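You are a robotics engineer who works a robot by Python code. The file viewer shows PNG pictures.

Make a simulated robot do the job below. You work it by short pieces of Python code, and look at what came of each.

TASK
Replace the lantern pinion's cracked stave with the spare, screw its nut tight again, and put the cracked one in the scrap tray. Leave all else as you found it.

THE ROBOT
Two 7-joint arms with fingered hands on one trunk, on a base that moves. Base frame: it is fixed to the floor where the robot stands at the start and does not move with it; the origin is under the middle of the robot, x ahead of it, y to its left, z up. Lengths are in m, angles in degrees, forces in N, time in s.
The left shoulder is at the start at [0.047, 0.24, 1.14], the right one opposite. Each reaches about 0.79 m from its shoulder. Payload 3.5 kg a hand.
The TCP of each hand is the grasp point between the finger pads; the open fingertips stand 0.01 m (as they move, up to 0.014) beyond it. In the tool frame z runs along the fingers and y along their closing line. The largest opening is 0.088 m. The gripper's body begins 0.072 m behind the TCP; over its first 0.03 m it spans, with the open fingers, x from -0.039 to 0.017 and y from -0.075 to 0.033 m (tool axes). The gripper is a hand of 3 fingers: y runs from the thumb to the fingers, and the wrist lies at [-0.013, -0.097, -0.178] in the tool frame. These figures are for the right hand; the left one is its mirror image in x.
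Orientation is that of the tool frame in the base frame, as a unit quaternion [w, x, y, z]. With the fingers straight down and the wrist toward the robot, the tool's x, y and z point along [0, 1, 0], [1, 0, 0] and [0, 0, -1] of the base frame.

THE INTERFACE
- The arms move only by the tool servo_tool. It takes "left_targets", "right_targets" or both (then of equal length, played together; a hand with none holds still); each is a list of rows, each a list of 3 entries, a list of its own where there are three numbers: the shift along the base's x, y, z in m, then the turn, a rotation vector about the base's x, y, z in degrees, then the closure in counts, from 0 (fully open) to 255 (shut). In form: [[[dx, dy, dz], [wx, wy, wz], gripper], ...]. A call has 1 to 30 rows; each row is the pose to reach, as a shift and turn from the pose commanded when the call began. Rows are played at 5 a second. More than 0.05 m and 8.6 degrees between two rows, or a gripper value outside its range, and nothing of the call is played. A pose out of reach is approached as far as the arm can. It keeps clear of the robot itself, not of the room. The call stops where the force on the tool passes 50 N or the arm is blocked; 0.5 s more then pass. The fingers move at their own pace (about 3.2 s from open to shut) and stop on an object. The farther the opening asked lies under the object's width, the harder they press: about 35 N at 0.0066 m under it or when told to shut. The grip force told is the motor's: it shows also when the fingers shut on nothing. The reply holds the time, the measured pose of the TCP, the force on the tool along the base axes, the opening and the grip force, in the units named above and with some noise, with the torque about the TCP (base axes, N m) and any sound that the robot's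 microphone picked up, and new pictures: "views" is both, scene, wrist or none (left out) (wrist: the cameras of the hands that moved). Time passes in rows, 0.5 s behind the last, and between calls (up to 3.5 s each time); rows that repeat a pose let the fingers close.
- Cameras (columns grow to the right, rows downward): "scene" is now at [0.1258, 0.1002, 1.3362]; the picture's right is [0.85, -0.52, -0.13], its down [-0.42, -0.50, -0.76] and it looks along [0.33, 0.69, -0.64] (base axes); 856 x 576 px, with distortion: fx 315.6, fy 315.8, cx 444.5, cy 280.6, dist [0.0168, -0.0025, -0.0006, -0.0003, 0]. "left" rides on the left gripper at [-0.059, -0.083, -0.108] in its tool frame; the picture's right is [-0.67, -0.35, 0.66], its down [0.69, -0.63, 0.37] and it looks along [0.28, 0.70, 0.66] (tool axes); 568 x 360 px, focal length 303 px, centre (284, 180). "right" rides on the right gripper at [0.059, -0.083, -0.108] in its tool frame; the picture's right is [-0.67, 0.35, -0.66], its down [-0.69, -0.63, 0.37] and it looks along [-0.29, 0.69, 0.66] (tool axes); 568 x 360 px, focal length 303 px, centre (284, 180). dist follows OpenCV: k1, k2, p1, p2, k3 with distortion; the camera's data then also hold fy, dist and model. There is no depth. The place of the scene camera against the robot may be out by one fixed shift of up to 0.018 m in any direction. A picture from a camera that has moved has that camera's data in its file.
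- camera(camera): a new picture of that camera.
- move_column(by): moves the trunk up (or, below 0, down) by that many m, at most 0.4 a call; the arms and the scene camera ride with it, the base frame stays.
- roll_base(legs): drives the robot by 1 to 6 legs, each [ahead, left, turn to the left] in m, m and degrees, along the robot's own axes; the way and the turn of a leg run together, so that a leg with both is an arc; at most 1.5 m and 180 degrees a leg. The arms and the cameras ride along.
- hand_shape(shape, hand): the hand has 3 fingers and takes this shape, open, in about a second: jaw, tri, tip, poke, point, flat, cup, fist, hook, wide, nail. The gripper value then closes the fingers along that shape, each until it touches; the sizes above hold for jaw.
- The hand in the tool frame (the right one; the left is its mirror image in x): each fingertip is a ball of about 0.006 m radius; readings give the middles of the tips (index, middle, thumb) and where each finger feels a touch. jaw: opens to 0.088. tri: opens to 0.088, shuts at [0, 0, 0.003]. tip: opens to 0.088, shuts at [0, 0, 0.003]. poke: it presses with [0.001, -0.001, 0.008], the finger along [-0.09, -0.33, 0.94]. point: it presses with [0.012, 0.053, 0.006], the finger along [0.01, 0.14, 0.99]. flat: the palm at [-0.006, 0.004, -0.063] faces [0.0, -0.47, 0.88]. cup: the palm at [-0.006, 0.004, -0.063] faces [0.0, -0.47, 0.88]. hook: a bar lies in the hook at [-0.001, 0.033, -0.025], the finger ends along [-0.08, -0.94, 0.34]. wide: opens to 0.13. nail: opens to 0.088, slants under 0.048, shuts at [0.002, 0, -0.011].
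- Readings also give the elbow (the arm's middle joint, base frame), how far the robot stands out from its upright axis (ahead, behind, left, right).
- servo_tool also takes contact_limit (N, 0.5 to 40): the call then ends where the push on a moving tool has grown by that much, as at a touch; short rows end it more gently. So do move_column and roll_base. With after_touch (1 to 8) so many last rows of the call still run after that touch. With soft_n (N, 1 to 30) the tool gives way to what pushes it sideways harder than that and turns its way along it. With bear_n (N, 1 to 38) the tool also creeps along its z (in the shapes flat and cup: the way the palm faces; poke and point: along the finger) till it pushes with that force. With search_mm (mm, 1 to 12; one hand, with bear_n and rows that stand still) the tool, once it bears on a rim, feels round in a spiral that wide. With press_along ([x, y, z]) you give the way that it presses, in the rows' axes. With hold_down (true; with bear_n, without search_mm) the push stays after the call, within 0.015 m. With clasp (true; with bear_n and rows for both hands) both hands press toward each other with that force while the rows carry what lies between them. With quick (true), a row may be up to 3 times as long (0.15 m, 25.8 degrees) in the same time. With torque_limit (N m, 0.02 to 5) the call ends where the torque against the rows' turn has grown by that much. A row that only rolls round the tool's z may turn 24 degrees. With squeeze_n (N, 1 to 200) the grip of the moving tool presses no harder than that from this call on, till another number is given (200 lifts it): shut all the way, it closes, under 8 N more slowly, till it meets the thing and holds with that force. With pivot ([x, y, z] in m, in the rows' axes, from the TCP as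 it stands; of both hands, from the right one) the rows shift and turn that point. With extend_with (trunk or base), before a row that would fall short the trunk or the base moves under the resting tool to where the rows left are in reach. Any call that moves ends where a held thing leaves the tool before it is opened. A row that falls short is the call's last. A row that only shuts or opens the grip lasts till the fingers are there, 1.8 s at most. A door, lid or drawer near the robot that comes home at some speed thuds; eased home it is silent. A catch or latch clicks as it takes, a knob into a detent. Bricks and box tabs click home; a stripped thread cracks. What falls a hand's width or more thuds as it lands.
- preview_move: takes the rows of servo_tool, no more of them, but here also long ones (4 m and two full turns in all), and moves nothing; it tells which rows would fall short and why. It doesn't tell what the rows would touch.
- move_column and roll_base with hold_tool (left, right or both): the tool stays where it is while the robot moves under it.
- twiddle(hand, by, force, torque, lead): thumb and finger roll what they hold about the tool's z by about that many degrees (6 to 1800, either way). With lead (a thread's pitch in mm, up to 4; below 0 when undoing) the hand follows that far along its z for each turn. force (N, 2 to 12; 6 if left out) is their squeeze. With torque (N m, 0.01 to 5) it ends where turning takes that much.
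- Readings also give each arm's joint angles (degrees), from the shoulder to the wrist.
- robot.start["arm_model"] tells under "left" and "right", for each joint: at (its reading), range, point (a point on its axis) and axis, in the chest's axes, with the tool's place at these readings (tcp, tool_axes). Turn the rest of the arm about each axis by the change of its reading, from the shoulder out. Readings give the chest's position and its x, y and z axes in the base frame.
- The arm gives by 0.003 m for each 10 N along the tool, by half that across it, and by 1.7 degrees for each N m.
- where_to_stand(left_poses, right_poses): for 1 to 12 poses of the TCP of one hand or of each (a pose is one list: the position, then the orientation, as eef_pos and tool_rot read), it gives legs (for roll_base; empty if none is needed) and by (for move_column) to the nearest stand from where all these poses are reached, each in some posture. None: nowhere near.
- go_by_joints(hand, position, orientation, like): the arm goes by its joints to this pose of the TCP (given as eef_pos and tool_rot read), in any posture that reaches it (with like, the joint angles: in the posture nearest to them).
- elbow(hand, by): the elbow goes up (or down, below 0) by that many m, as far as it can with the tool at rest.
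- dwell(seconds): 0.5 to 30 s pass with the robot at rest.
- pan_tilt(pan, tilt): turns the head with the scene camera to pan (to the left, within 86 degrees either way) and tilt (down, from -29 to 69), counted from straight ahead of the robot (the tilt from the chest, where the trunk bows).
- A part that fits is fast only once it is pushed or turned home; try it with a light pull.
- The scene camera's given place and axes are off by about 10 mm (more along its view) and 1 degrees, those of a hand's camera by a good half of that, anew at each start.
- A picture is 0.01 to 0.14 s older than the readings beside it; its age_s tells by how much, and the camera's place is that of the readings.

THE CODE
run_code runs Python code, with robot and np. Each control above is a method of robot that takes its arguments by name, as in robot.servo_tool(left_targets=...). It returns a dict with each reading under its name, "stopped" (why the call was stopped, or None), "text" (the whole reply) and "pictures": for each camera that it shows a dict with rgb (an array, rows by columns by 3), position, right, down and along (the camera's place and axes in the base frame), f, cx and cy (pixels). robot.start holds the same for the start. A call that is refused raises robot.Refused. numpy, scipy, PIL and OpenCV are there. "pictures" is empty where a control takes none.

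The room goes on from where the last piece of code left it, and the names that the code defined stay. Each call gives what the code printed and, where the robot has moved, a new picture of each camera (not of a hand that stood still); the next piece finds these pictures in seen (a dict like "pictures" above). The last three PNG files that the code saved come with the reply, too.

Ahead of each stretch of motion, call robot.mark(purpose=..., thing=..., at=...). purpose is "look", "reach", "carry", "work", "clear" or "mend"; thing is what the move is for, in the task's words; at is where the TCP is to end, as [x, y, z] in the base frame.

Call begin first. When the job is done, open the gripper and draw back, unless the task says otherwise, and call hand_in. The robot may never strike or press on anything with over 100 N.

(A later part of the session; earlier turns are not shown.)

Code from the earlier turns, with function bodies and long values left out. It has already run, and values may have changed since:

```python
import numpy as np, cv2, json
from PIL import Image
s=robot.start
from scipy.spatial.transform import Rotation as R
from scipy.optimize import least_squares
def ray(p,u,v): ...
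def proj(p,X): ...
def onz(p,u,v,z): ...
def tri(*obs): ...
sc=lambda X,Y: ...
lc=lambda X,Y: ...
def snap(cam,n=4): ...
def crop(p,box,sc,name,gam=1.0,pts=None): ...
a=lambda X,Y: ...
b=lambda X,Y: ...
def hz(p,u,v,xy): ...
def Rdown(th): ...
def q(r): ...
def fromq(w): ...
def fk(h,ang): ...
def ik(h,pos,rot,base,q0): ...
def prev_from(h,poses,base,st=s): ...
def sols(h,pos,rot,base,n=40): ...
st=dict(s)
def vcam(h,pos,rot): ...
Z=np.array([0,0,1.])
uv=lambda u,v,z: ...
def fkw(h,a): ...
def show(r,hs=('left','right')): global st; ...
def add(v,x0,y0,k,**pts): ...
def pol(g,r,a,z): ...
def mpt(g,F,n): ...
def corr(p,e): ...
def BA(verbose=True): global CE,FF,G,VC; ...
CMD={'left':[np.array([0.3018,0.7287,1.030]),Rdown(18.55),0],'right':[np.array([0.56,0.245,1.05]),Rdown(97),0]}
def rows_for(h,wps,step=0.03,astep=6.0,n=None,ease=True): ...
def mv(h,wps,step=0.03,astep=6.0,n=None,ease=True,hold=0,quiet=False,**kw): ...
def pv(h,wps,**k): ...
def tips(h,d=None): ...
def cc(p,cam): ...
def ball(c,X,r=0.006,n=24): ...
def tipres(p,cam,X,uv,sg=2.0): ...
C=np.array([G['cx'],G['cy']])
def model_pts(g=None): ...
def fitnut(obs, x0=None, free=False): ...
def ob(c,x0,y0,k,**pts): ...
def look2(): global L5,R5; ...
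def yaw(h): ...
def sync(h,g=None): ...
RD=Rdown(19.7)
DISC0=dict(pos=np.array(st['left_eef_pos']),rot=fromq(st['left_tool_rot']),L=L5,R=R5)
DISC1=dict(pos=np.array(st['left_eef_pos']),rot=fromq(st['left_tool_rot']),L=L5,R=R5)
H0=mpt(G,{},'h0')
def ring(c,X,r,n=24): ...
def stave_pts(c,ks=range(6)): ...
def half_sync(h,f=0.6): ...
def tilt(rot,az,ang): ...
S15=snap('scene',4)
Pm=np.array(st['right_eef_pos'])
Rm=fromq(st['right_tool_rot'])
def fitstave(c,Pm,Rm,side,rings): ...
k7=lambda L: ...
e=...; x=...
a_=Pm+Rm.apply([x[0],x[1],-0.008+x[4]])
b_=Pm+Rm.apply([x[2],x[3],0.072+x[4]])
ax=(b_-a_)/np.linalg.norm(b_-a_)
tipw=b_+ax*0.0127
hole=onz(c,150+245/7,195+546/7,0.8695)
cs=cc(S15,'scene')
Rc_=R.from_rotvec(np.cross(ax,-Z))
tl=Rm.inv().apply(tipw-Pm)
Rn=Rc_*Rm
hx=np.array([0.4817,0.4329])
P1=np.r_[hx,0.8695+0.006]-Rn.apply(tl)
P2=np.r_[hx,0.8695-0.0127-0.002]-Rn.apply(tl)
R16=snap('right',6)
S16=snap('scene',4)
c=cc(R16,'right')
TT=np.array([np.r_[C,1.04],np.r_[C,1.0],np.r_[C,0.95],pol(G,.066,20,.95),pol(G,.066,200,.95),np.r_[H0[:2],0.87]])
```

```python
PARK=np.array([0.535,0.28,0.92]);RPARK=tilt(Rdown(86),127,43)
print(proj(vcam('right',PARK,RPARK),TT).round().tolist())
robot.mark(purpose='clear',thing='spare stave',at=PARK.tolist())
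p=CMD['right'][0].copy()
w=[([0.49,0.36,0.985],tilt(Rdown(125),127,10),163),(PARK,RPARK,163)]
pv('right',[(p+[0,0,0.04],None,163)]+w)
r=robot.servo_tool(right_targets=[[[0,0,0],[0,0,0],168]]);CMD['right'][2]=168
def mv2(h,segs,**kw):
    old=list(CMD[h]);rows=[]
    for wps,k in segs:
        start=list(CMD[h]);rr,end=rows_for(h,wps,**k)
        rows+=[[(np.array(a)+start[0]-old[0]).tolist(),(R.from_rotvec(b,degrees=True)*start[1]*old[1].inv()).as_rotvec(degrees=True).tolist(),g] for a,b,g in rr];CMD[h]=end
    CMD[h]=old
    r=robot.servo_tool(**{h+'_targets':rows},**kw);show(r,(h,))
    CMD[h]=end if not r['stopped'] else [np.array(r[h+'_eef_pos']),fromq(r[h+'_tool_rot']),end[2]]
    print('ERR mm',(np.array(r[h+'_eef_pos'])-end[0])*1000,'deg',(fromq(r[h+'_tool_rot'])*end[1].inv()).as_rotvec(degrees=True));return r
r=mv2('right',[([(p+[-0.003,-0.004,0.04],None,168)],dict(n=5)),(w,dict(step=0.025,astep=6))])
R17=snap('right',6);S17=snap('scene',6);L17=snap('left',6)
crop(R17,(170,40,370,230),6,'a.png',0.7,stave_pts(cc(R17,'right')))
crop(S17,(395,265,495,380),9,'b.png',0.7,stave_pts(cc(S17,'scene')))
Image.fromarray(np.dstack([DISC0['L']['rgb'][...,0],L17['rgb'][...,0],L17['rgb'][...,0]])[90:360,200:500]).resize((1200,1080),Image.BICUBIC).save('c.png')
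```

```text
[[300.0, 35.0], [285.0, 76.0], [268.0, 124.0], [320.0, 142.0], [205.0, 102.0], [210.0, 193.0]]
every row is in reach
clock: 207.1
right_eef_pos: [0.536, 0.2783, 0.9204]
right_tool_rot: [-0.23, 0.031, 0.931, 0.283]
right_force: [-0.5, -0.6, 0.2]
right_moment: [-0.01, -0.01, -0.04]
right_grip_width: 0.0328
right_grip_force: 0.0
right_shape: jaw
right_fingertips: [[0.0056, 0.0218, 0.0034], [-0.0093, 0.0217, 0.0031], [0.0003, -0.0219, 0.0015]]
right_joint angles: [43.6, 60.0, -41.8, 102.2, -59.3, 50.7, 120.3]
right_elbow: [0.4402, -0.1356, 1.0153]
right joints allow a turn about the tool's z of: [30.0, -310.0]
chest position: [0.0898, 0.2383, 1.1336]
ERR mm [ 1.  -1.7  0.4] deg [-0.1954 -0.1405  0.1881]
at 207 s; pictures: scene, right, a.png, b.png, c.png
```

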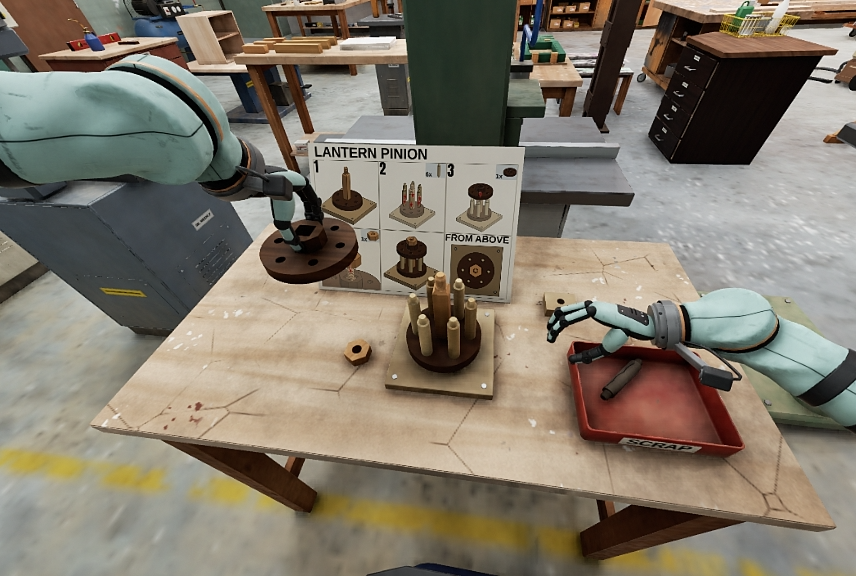

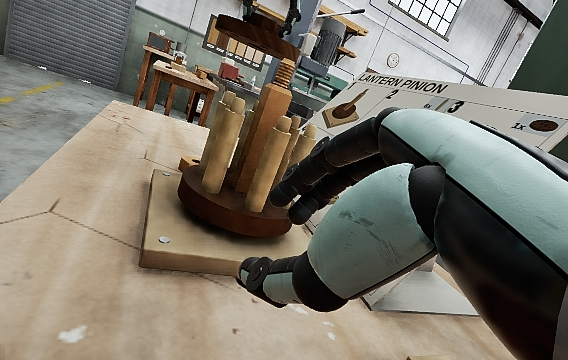

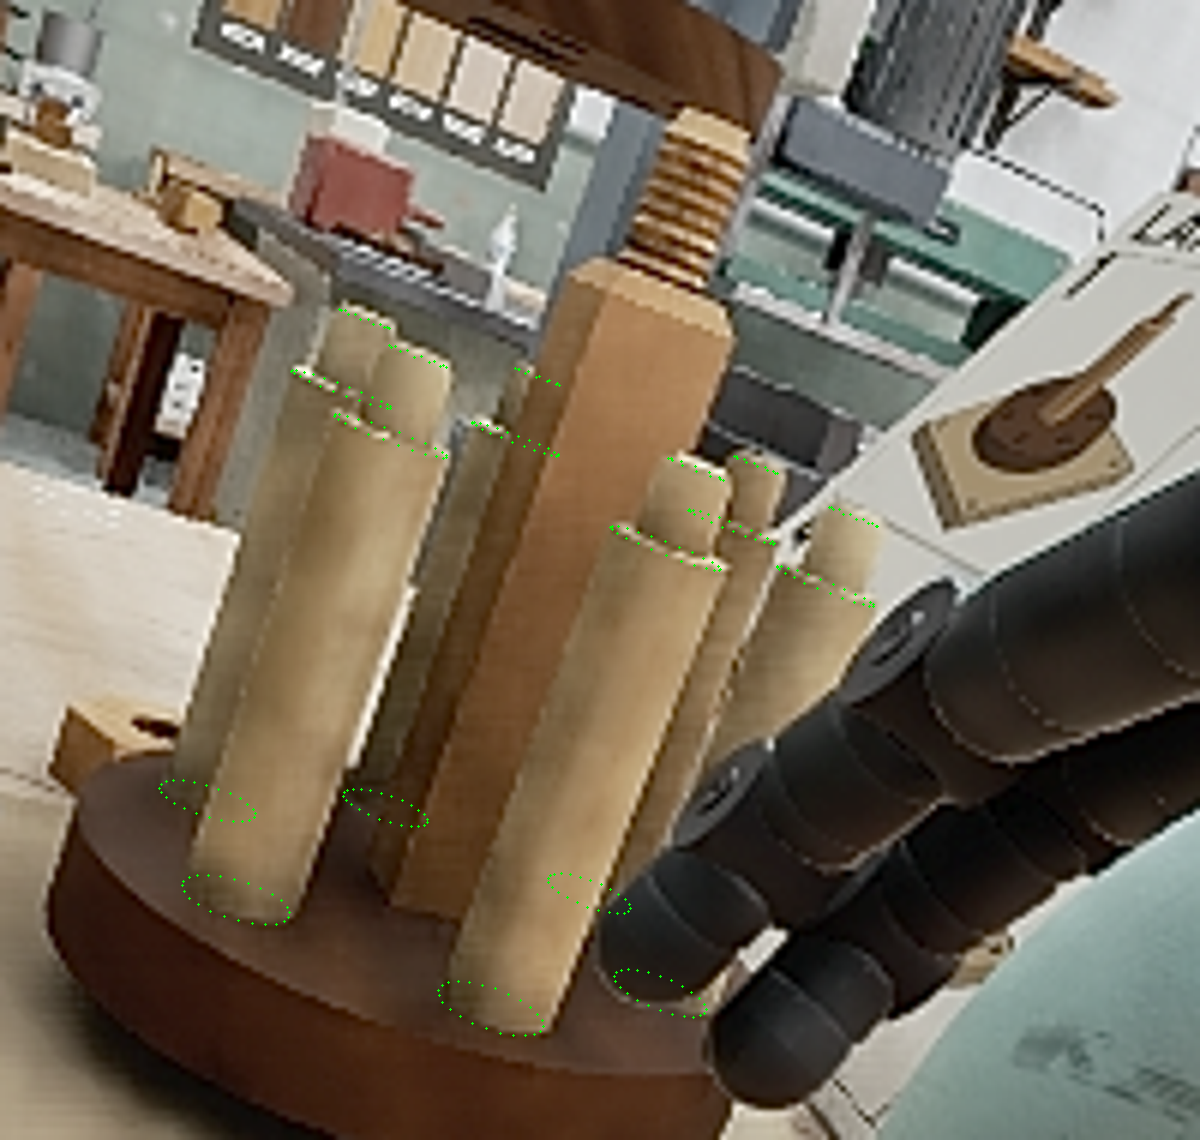

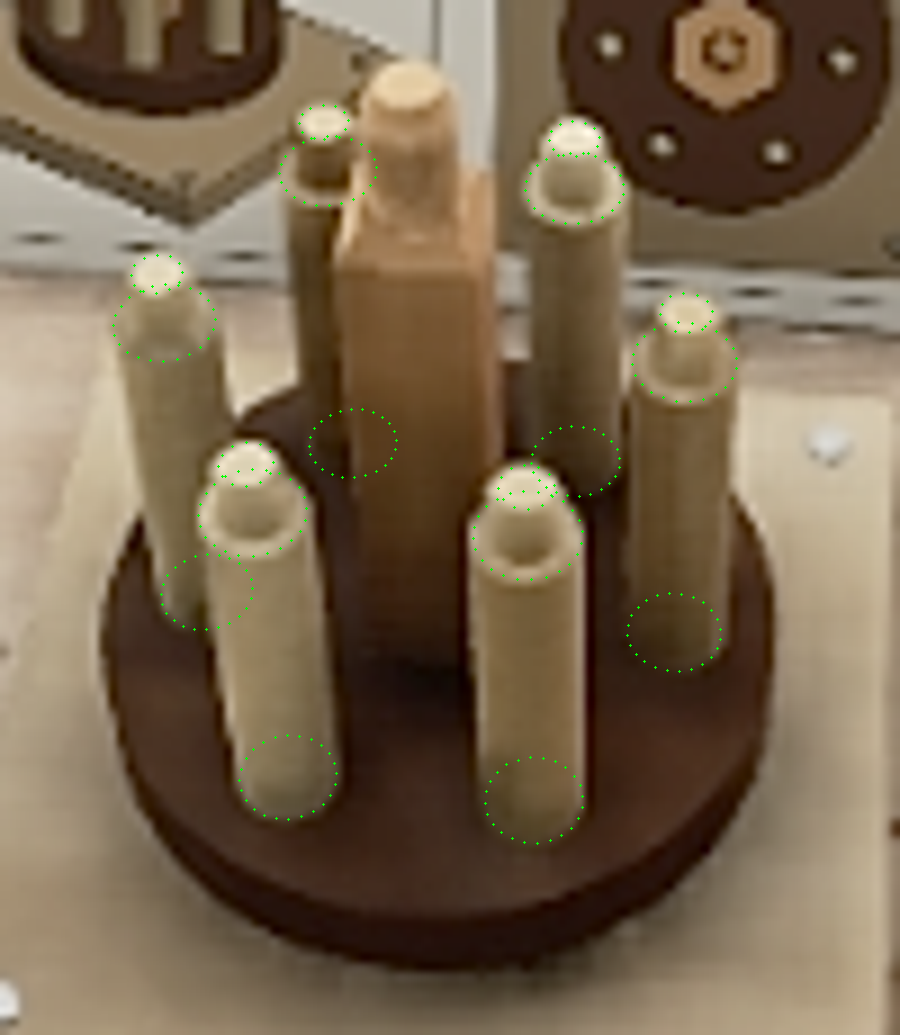

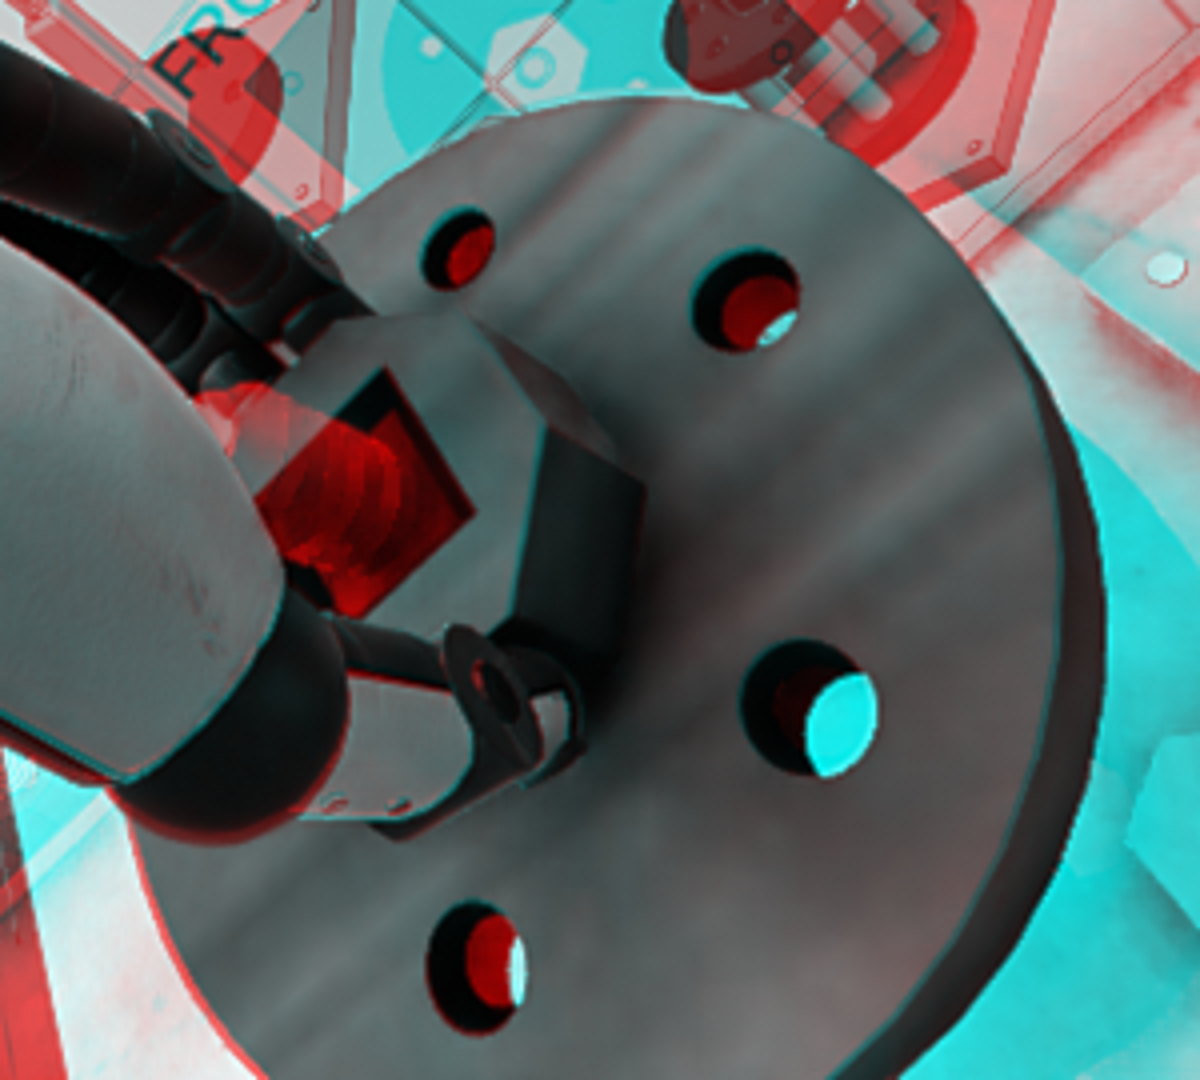

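```python
robot.mark(purpose='carry',thing='top disc (back onto the arbor and staves)',at=DISC0['pos'].tolist())
sync('left',255);CMD['left'][1]=RD
r=mv('left',[(DISC0['pos']+[0,0,0.076],RD,255)],step=0.024)
L18=snap('left',6);R18=snap('right',6);S18=snap('scene',4)
from scipy.ndimage import map_coordinates, gaussian_filter
def edge_fit(views,circles,x0=np.zeros(6),iters=4,rng_=3.0,prior=None):
    """views: list of (cam,img,[(circle idx, angles)]); circles: (center,radius). pose delta about hub centre"""
    O=np.r_[C,0.967];x=np.array(x0,float)
    def tr(x,P): return R.from_rotvec(x[3:]).apply(P-O)+O+x[:3]
    for it in range(iters):
        M=[]
        for c_,img,lst in views:
            g_=gaussian_filter(np.log(img.astype(float)+12),(0.6,0.6,0))
            for ci,angs in lst:
                cen,rad=circles[ci];a=np.radians(angs);P=cen+rad*np.stack([np.cos(a),np.sin(a),0*a],1);P2=cen+rad*np.stack([np.cos(a+.01),np.sin(a+.01),0*a],1)
                u=proj(c_,tr(x,P));t=proj(c_,tr(x,P2))-u;t/=np.linalg.norm(t,axis=1)[:,None];n=np.stack([-t[:,1],t[:,0]],1)
                ss=np.arange(-rng_,rng_+.01,0.1)
                for i in range(len(P)):
                    xy=u[i]+ss[:,None]*n[i]-0.5
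                    if xy.min()<1 or xy[:,0].max()>img.shape[1]-2 or xy[:,1].max()>img.shape[0]-2: continue
                    v=np.stack([map_coordinates(g_[...,k],[xy[:,1],xy[:,0]],order=1) for k in range(3)],1);d=np.linalg.norm(v[10:]-v[:-10],axis=1);j=d.argmax()
                    if 0<j<len(d)-1 and d[j]>0.12: M.append((c_,P[i],u[i]+ss[j+5]*n[i],n[i]))
        def f(x): return np.array([np.dot(proj(c_,tr(x,P[None]))[0]-uu,n) for c_,P,uu,n in M])
        r_=least_squares(f,x,loss='soft_l1',f_scale=0.3,x_scale=[1e-3]*3+[1e-2]*3);x=r_.x
    return x,np.sqrt((r_.fun**2).mean()),len(M)
CIR=[(mpt(G,{},'h%d'%k),0.0064) for k in range(6)]+[(np.r_[C,G['zd']],0.0663),(np.r_[C,0.9495],0.0663)]
LL=[(k,np.arange(0,360,20)) for k in(0,1,2,5)]+[(6,np.r_[np.arange(-100,20,4),np.arange(128,150,4)])]
x0_,e0,n0=edge_fit([(cc(DISC0['L'],'left'),DISC0['L']['rgb'],LL)],CIR);print(x0_[:3]*1000,np.degrees(x0_[3:]),e0,n0)
x1_,e0,n0=edge_fit([(cc(DISC1['L'],'left'),DISC1['L']['rgb'],LL)],CIR,np.r_[DISC1['pos']-DISC0['pos'],0,0,0]+x0_);print(x1_[:3]*1000,np.degrees(x1_[3:]),e0,n0)
x2_,e0,n0=edge_fit([(cc(L18,'left'),L18['rgb'],LL)],CIR,np.r_[np.array(st['left_eef_pos'])-DISC0['pos'],0,0,0]+x0_);print(x2_[:3]*1000,np.degrees(x2_[3:]),e0,n0)
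def disc_pts(c_,dz): return np.vstack([ring(c_,np.r_[C,G['zd']+dz],0.0663,90),ring(c_,np.r_[C,0.9495+dz],0.0663,90)]+[ring(c_,np.r_[mpt(G,{},'h%d'%k)[:2],0.9495+dz],0.0064,10) for k in range(6)])
crop(R18,(190,0,390,160),6,'a.png',0.7,disc_pts(cc(R18,'right'),st['left_eef_pos'][2]-DISC0['pos'][2]))
```

```text
clock: 210.0
left_eef_pos: [0.5119, 0.4705, 1.0584]
left_tool_rot: [-0.003, 0.578, 0.816, 0.003]
left_force: [-0.4, -0.3, -2.3]
left_moment: [-0.01, 0.04, 0.02]
left_grip_width: 0.0379
left_grip_force: 22.1
left_shape: jaw
left_fingertips: [[-0.0056, 0.0268, 0.0032], [0.0094, 0.0285, 0.0033], [-0.0012, -0.0275, 0.0024]]
left_touch: [[-0.0045, 0.0245, 0.0038], [0.009, 0.0235, 0.0028], [-0.0018, -0.0238, 0.0018]]
left_joint angles: [128.2, 58.4, -100.6, 117.7, 101.1, -80.3, 113.8]
left_elbow: [0.2428, 0.6673, 1.3144]
left joints allow a turn about the tool's z of: [130.0, -80.0]
chest position: [0.0902, 0.2375, 1.1336]
ERR mm [ 0.   3.1 -1.4] deg [ 0.479   0.0832 -0.3224]
[-0.5889 -0.2431 -1.2716] [-0.0782 -0.2498 -0.1458] 0.4369545901695694 100
[ 0.7475 -0.182  22.4764] [-0.3419 -0.2289 -0.2083] 0.5166663173101288 98
[-1.4006  0.1761 75.1979] [1.1449 1.067  0.2387] 0.65951920734509 100
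at 210 s; pictures: scene, left, a.png
```

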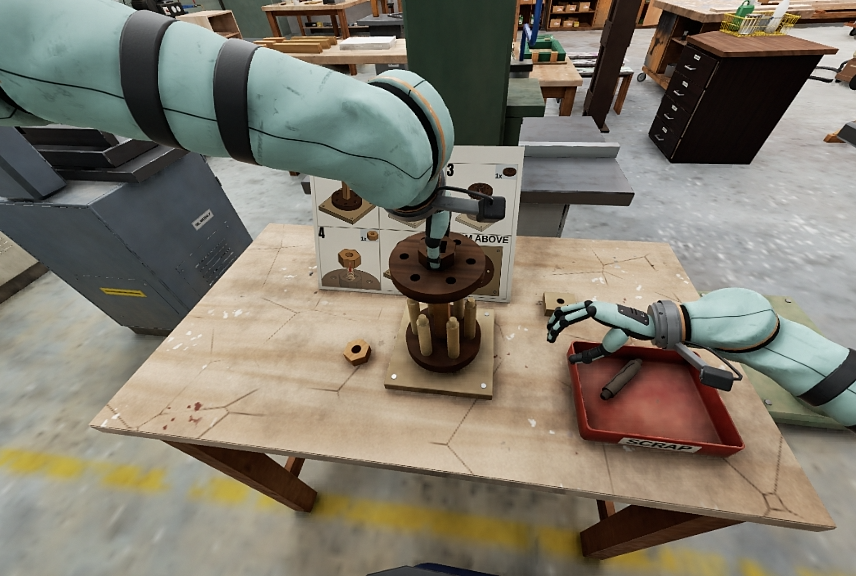

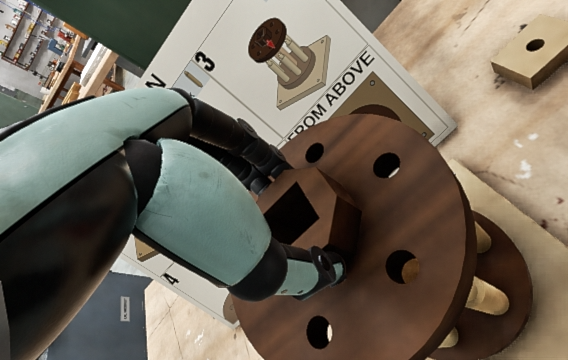

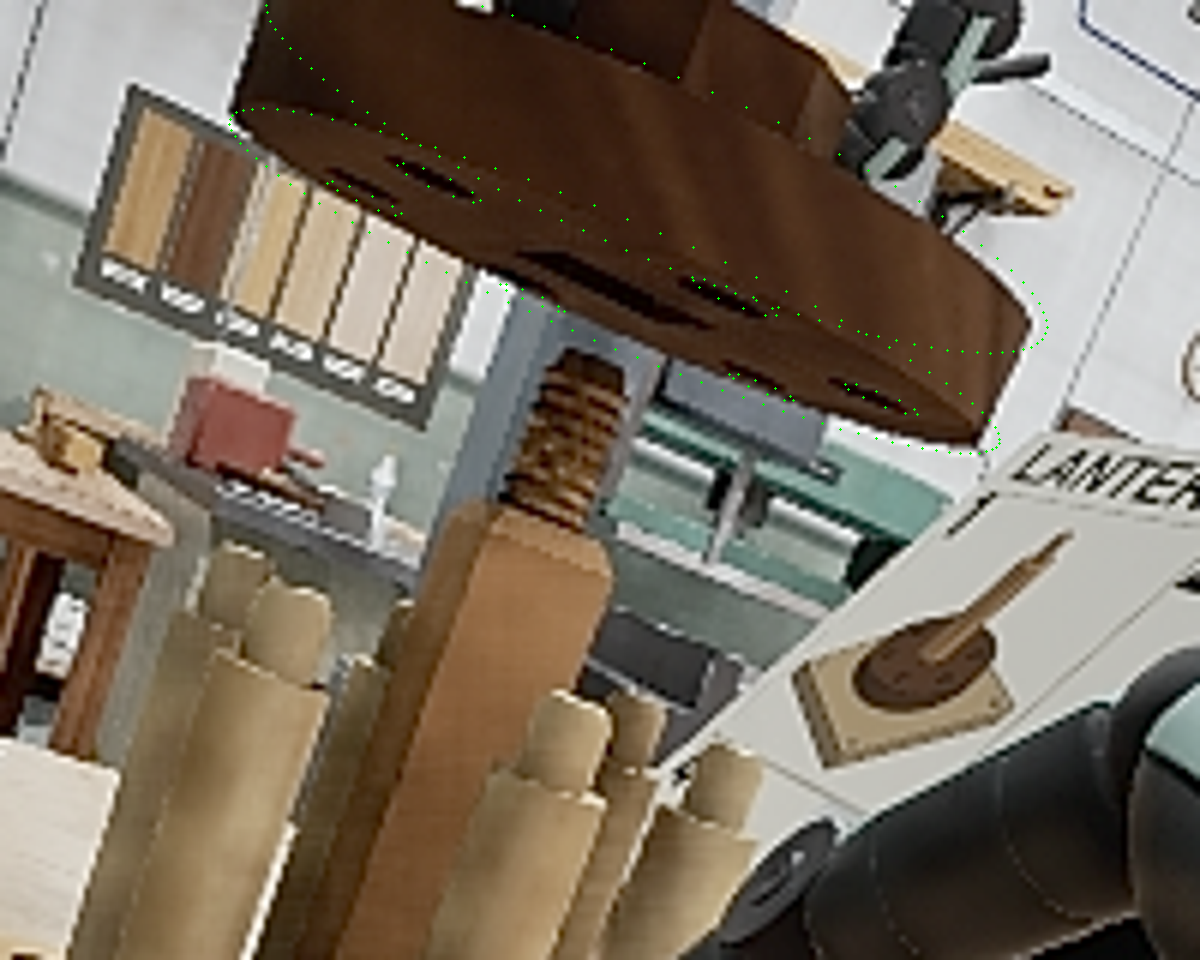

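```python
def camoff(h,p,pos,rot):
    A=np.array([p['right'],p['down'],p['along']]).T;return A.T@(pos-p['position']),A.T@rot.as_matrix()
OFF={'left':camoff('left',s['pictures']['left'],np.array(s['left_eef_pos']),fromq(s['left_tool_rot']))}
def tcp_from(h,p):
    A=np.array([p['right'],p['down'],p['along']]).T;return p['position']+A@OFF[h][0],R.from_matrix(A@OFF[h][1])
for p_ in(DISC0['L'],DISC1['L'],L18):
    a_,b_=tcp_from('left',p_);print(a_,(b_*RD.inv()).as_rotvec(degrees=True))
pm,rm=tcp_from('left',L18);p0_,r0_=tcp_from('left',DISC0['L'])
CMD['left']=[pm,rm,255]
RD2=R.from_rotvec([-1.15,-1.15,-0.25],degrees=True)*rm
PD2=p0_+[0.0,0.0005,0]
r=mv('left',[(PD2+[0,0,0.06],RD2,255),(PD2+[0,0,0.019],RD2,255)],n=12,contact_limit=4)
L19=snap('left',6);R19=snap('right',6)
pm,rm=tcp_from('left',L19);print(pm)
x2_,e0,n0=edge_fit([(cc(L19,'left'),L19['rgb'],LL)],CIR,np.r_[pm-p0_,0,0,0]+x0_);print(x2_[:3]*1000,np.degrees(x2_[3:]),e0,n0)
crop(R19,(190,30,360,170),7,'a.png',0.7,disc_pts(cc(R19,'right'),pm[2]-p0_[2]))
crop(L19,(200,90,500,360),4,'b.png',0.7)
```

```text
[0.5116 0.4682 0.9838] [ 0.1244 -0.0153 -0.2787]
[0.5131 0.4684 1.0078] [ 0.1012  0.1673 -0.2682]
[0.5116 0.4688 1.0601] [ 0.4589  0.3439 -0.3516]
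clock: 213.0
left_eef_pos: [0.5129, 0.4678, 1.0029]
left_tool_rot: [0.01, 0.578, 0.816, 0.0]
left_force: [1.4, -0.8, -0.3]
left_moment: [-0.06, -0.02, 0.02]
left_grip_width: 0.0379
left_grip_force: 22.1
left_shape: jaw
left_fingertips: [[-0.0056, 0.0268, 0.0032], [0.0094, 0.0285, 0.0033], [-0.0006, -0.027, 0.0015]]
left_touch: [[-0.0042, 0.0238, 0.003], [0.0084, 0.0239, 0.0032], [0.0002, -0.0236, 0.0019]]
left_joint angles: [121.3, 56.6, -102.6, 120.9, 88.8, -77.3, 121.3]
left_elbow: [0.2588, 0.6706, 1.2883]
left joints allow a turn about the tool's z of: [140.0, -90.0]
chest position: [0.0902, 0.2373, 1.1336]
ERR mm [ 1.2769 -0.8965  0.0731] deg [ 0.0245 -0.1248  0.2789]
[0.5122 0.4691 1.0032]
[-0.0655 -0.0765 18.1441] [-1.5306 -0.9404 -0.1729] 0.5662345199520726 99
at 213 s; pictures: scene, left, a.png, b.png
```

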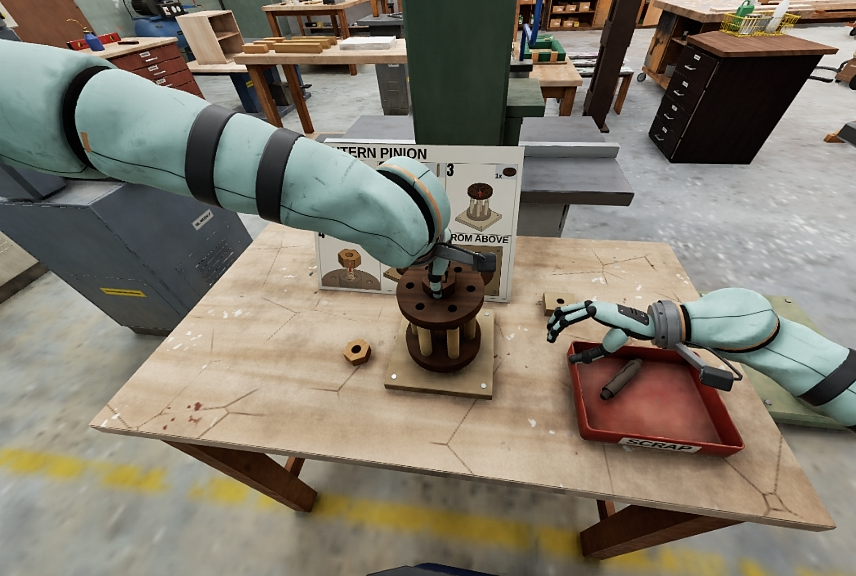

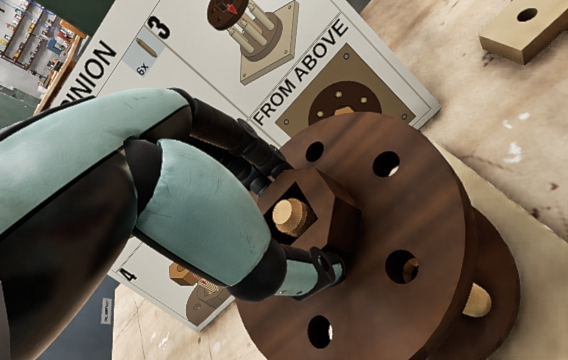

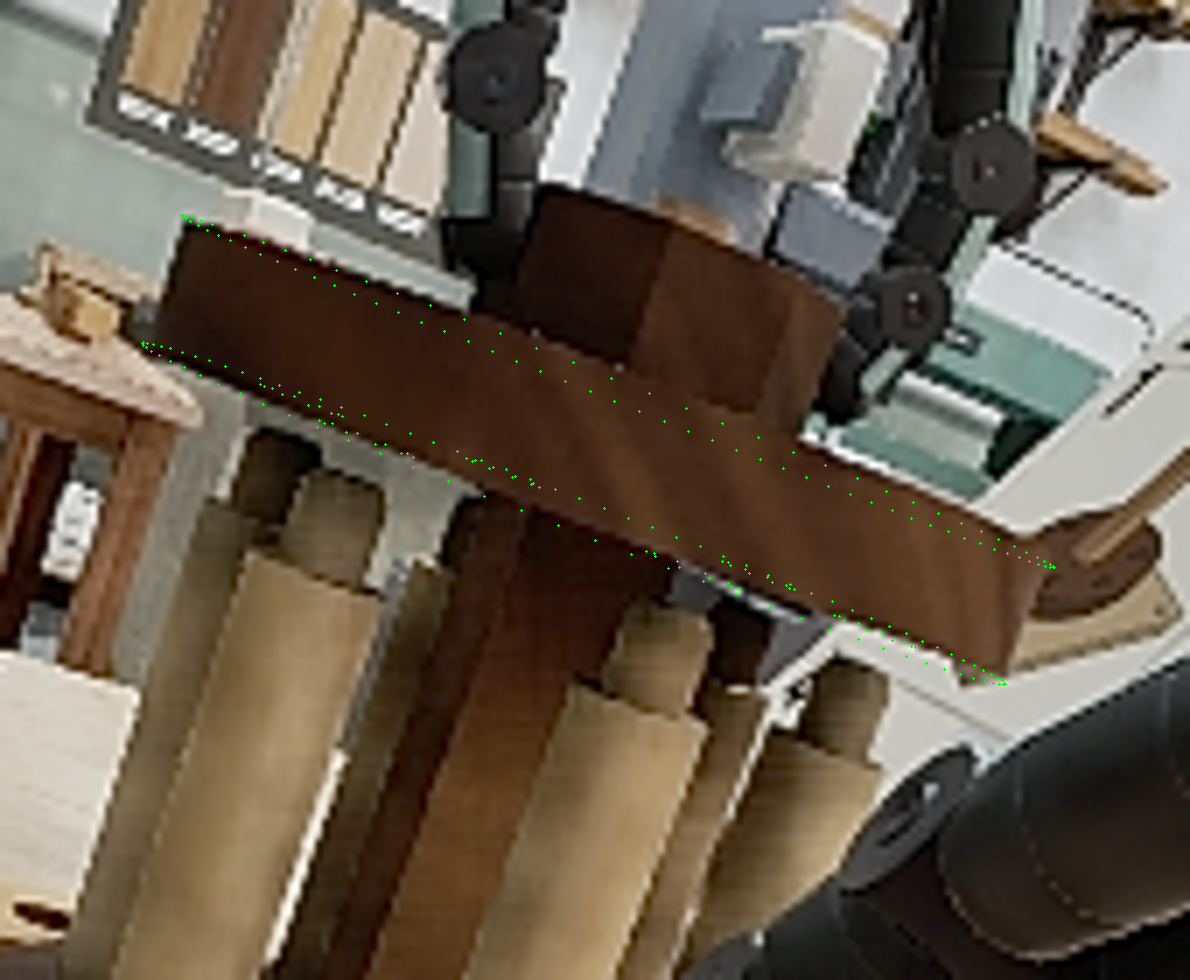

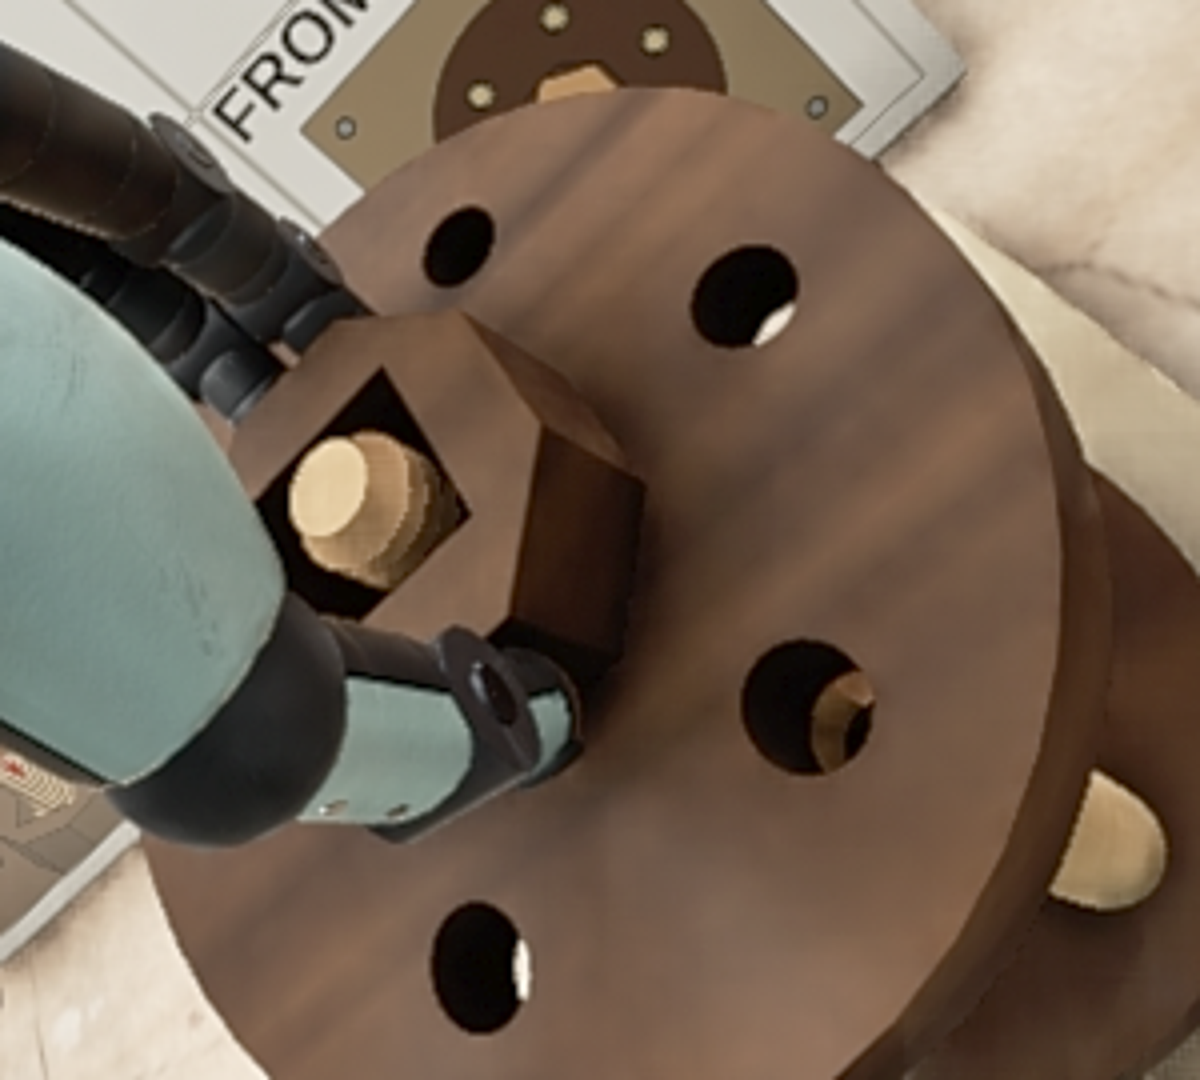

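```python
pm=(pm+np.array(st['left_eef_pos']))/2
CMD['left']=[pm,rm,255]
RD3=R.from_rotvec([1.1,0.8,0.0],degrees=True)*rm
PD3=np.array([0.5120,0.4680,0.9838])
r=mv('left',[(PD3+[0,0,0.016],RD3,255),(PD3+[0,0,-0.002],RD3,255)],n=12,ease=False,step=0.002,astep=1.0,contact_limit=5)
L20=snap('left',6);R20=snap('right',6)
crop(R20,(190,30,360,170),7,'a.png',0.7,disc_pts(cc(R20,'right'),0))
crop(L20,(200,90,500,360),4,'b.png',0.7)
```

```text
clock: 215.7
left_eef_pos: [0.5121, 0.4682, 0.9864]
left_tool_rot: [0.001, 0.579, 0.816, 0.002]
left_force: [2.0, -2.2, -3.6]
left_moment: [0.01, 0.0, 0.02]
left_grip_width: 0.0379
left_grip_force: 21.9
left_shape: jaw
left_fingertips: [[-0.0051, 0.0282, 0.0035], [0.0094, 0.0285, 0.0033], [-0.0006, -0.027, 0.0015]]
left_touch: [[-0.0051, 0.0248, 0.003], [0.0095, 0.0246, 0.0023], [0.0, -0.023, 0.0012]]
left_joint angles: [119.8, 55.1, -103.4, 120.6, 87.3, -77.6, 122.3]
left_elbow: [0.2684, 0.6691, 1.2792]
left joints allow a turn about the tool's z of: [140.0, -90.0]
chest position: [0.0919, 0.2375, 1.1336]
stopped in row 11 (left hand): the force on the tool changed by as much as was asked; the commanded pose now lies on the row's line, as far along as the tool got
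ERR mm [0.1 0.2 4.6] deg [-0.344   0.0466 -0.1172]
at 216 s; pictures: scene, left, a.png, b.png
```

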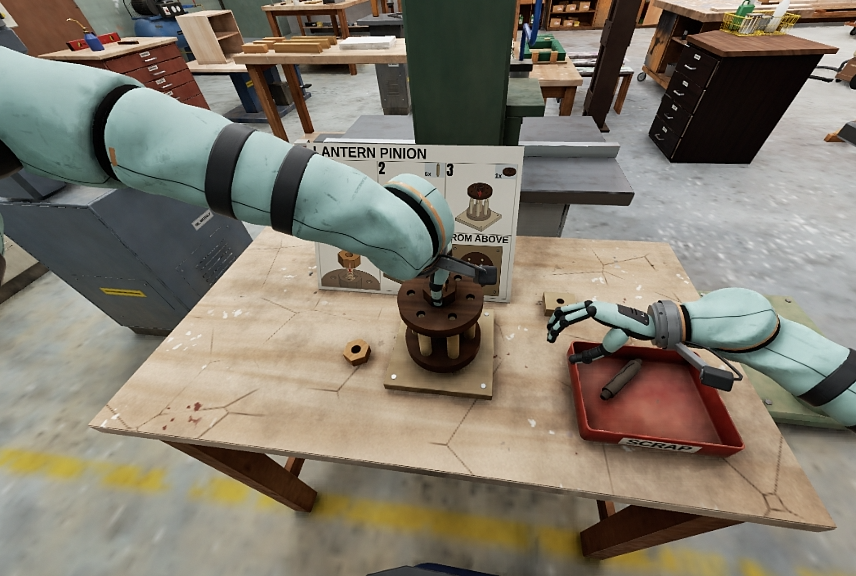

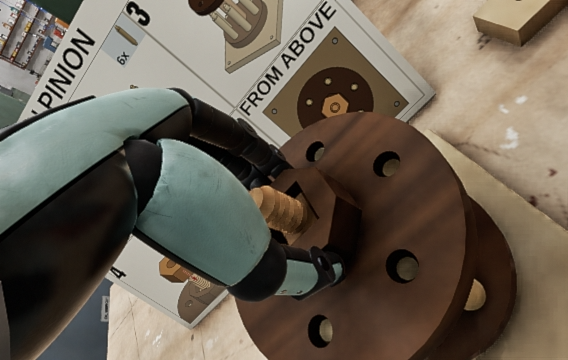

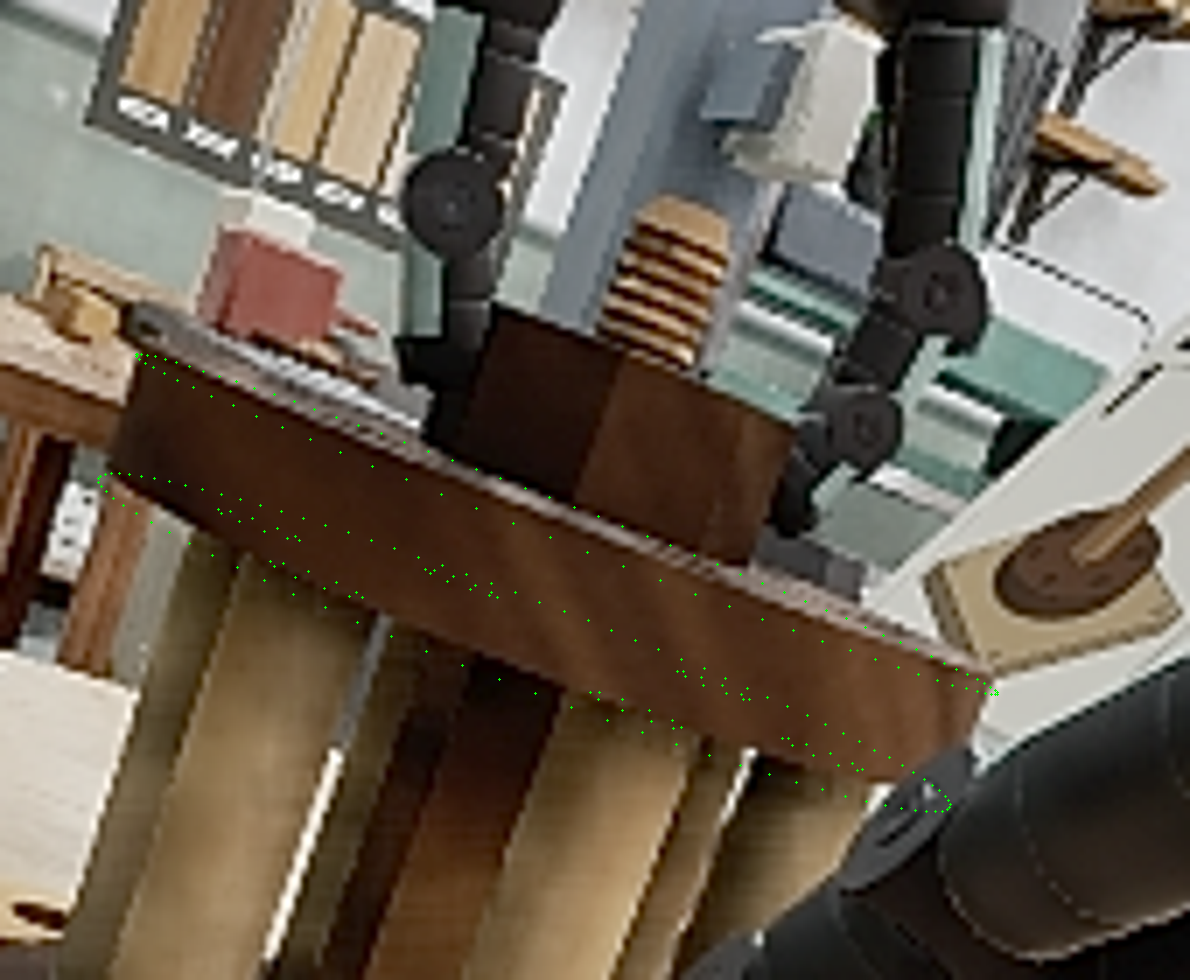

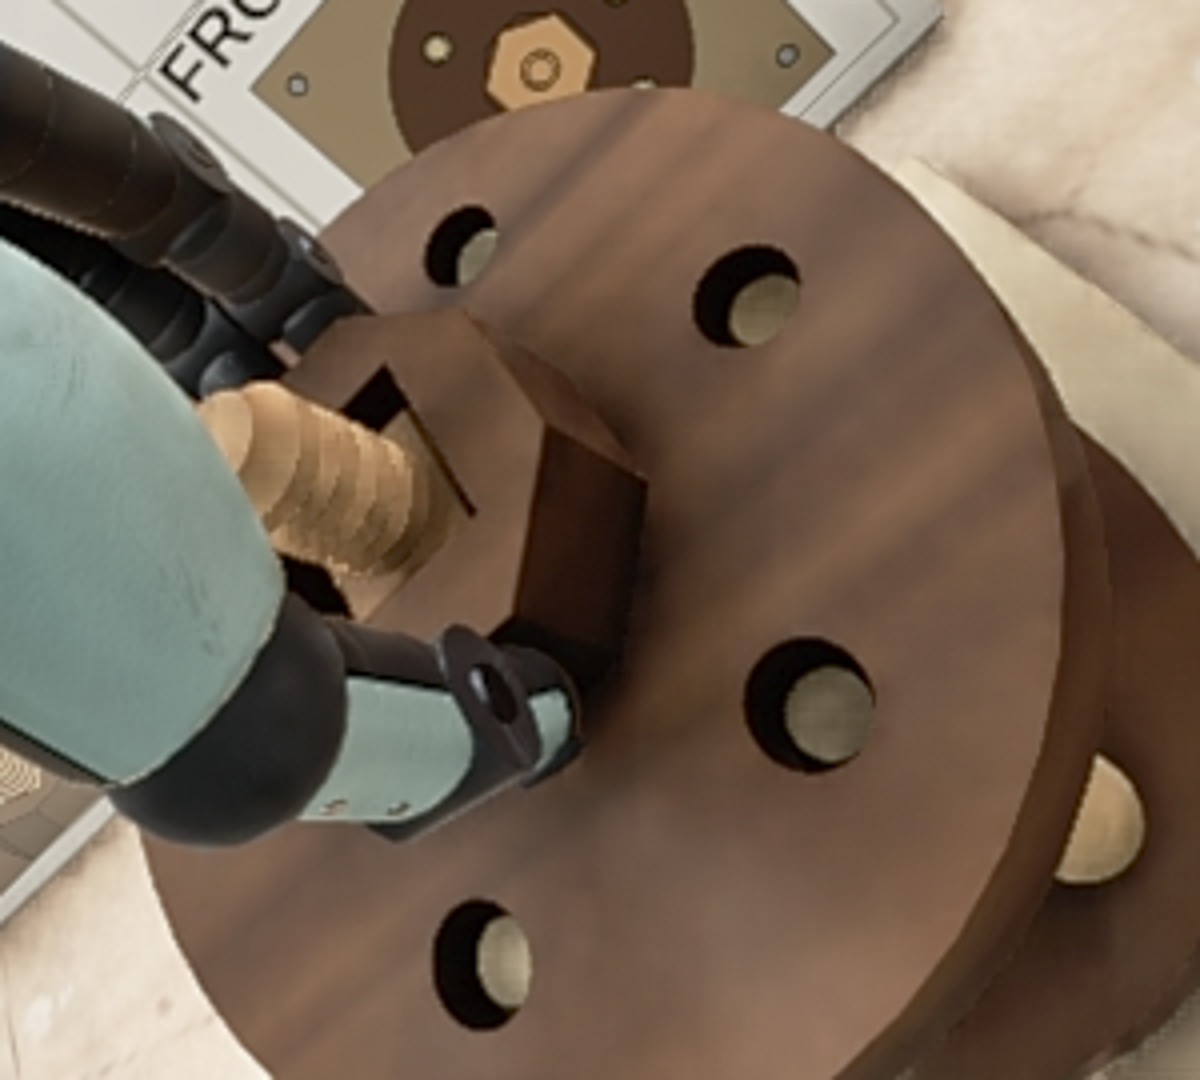

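```python
robot.mark(purpose='work',thing='top disc (press home)',at=PD3.tolist())
p=CMD['left'][0].copy()
r=mv('left',[(p+[0.0006,-0.0009,-0.0005],None,255),(p+[0.0006,-0.0009,-0.0042],None,255)],n=6,ease=False,hold=2,contact_limit=14)
L20=snap('left',6);R20=snap('right',6)
crop(R20,(190,30,360,170),7,'a.png',0.7,disc_pts(cc(R20,'right'),0))
crop(L20,(200,90,500,360),4,'b.png',0.7)
```

```text
clock: 217.5
left_eef_pos: [0.5124, 0.4676, 0.9836]
left_tool_rot: [0.001, 0.579, 0.815, 0.002]
left_force: [0.5, 0.2, 4.9]
left_mean force: [0.06, 0.05, 3.73]
left_moment: [0.03, -0.09, -0.03]
left_grip_width: 0.0378
left_grip_force: 22.0
left_shape: jaw
left_fingertips: [[-0.0049, 0.0267, 0.0027], [0.0094, 0.0285, 0.0033], [-0.0006, -0.027, 0.0015]]
left_touch: [[-0.005, 0.024, 0.0024], [0.0094, 0.0244, 0.0032], [0.0001, -0.0234, 0.0017]]
left_joint angles: [119.4, 54.7, -103.5, 120.3, 86.9, -77.6, 122.6]
left_elbow: [0.2684, 0.6731, 1.2789]
left joints allow a turn about the tool's z of: [140.0, -90.0]
chest position: [0.0904, 0.2377, 1.1342]
ERR mm [-0.3  0.3  1.4] deg [ 0.0002 -0.0001 -0.0663]
at 218 s; pictures: scene, a.png, b.png
```

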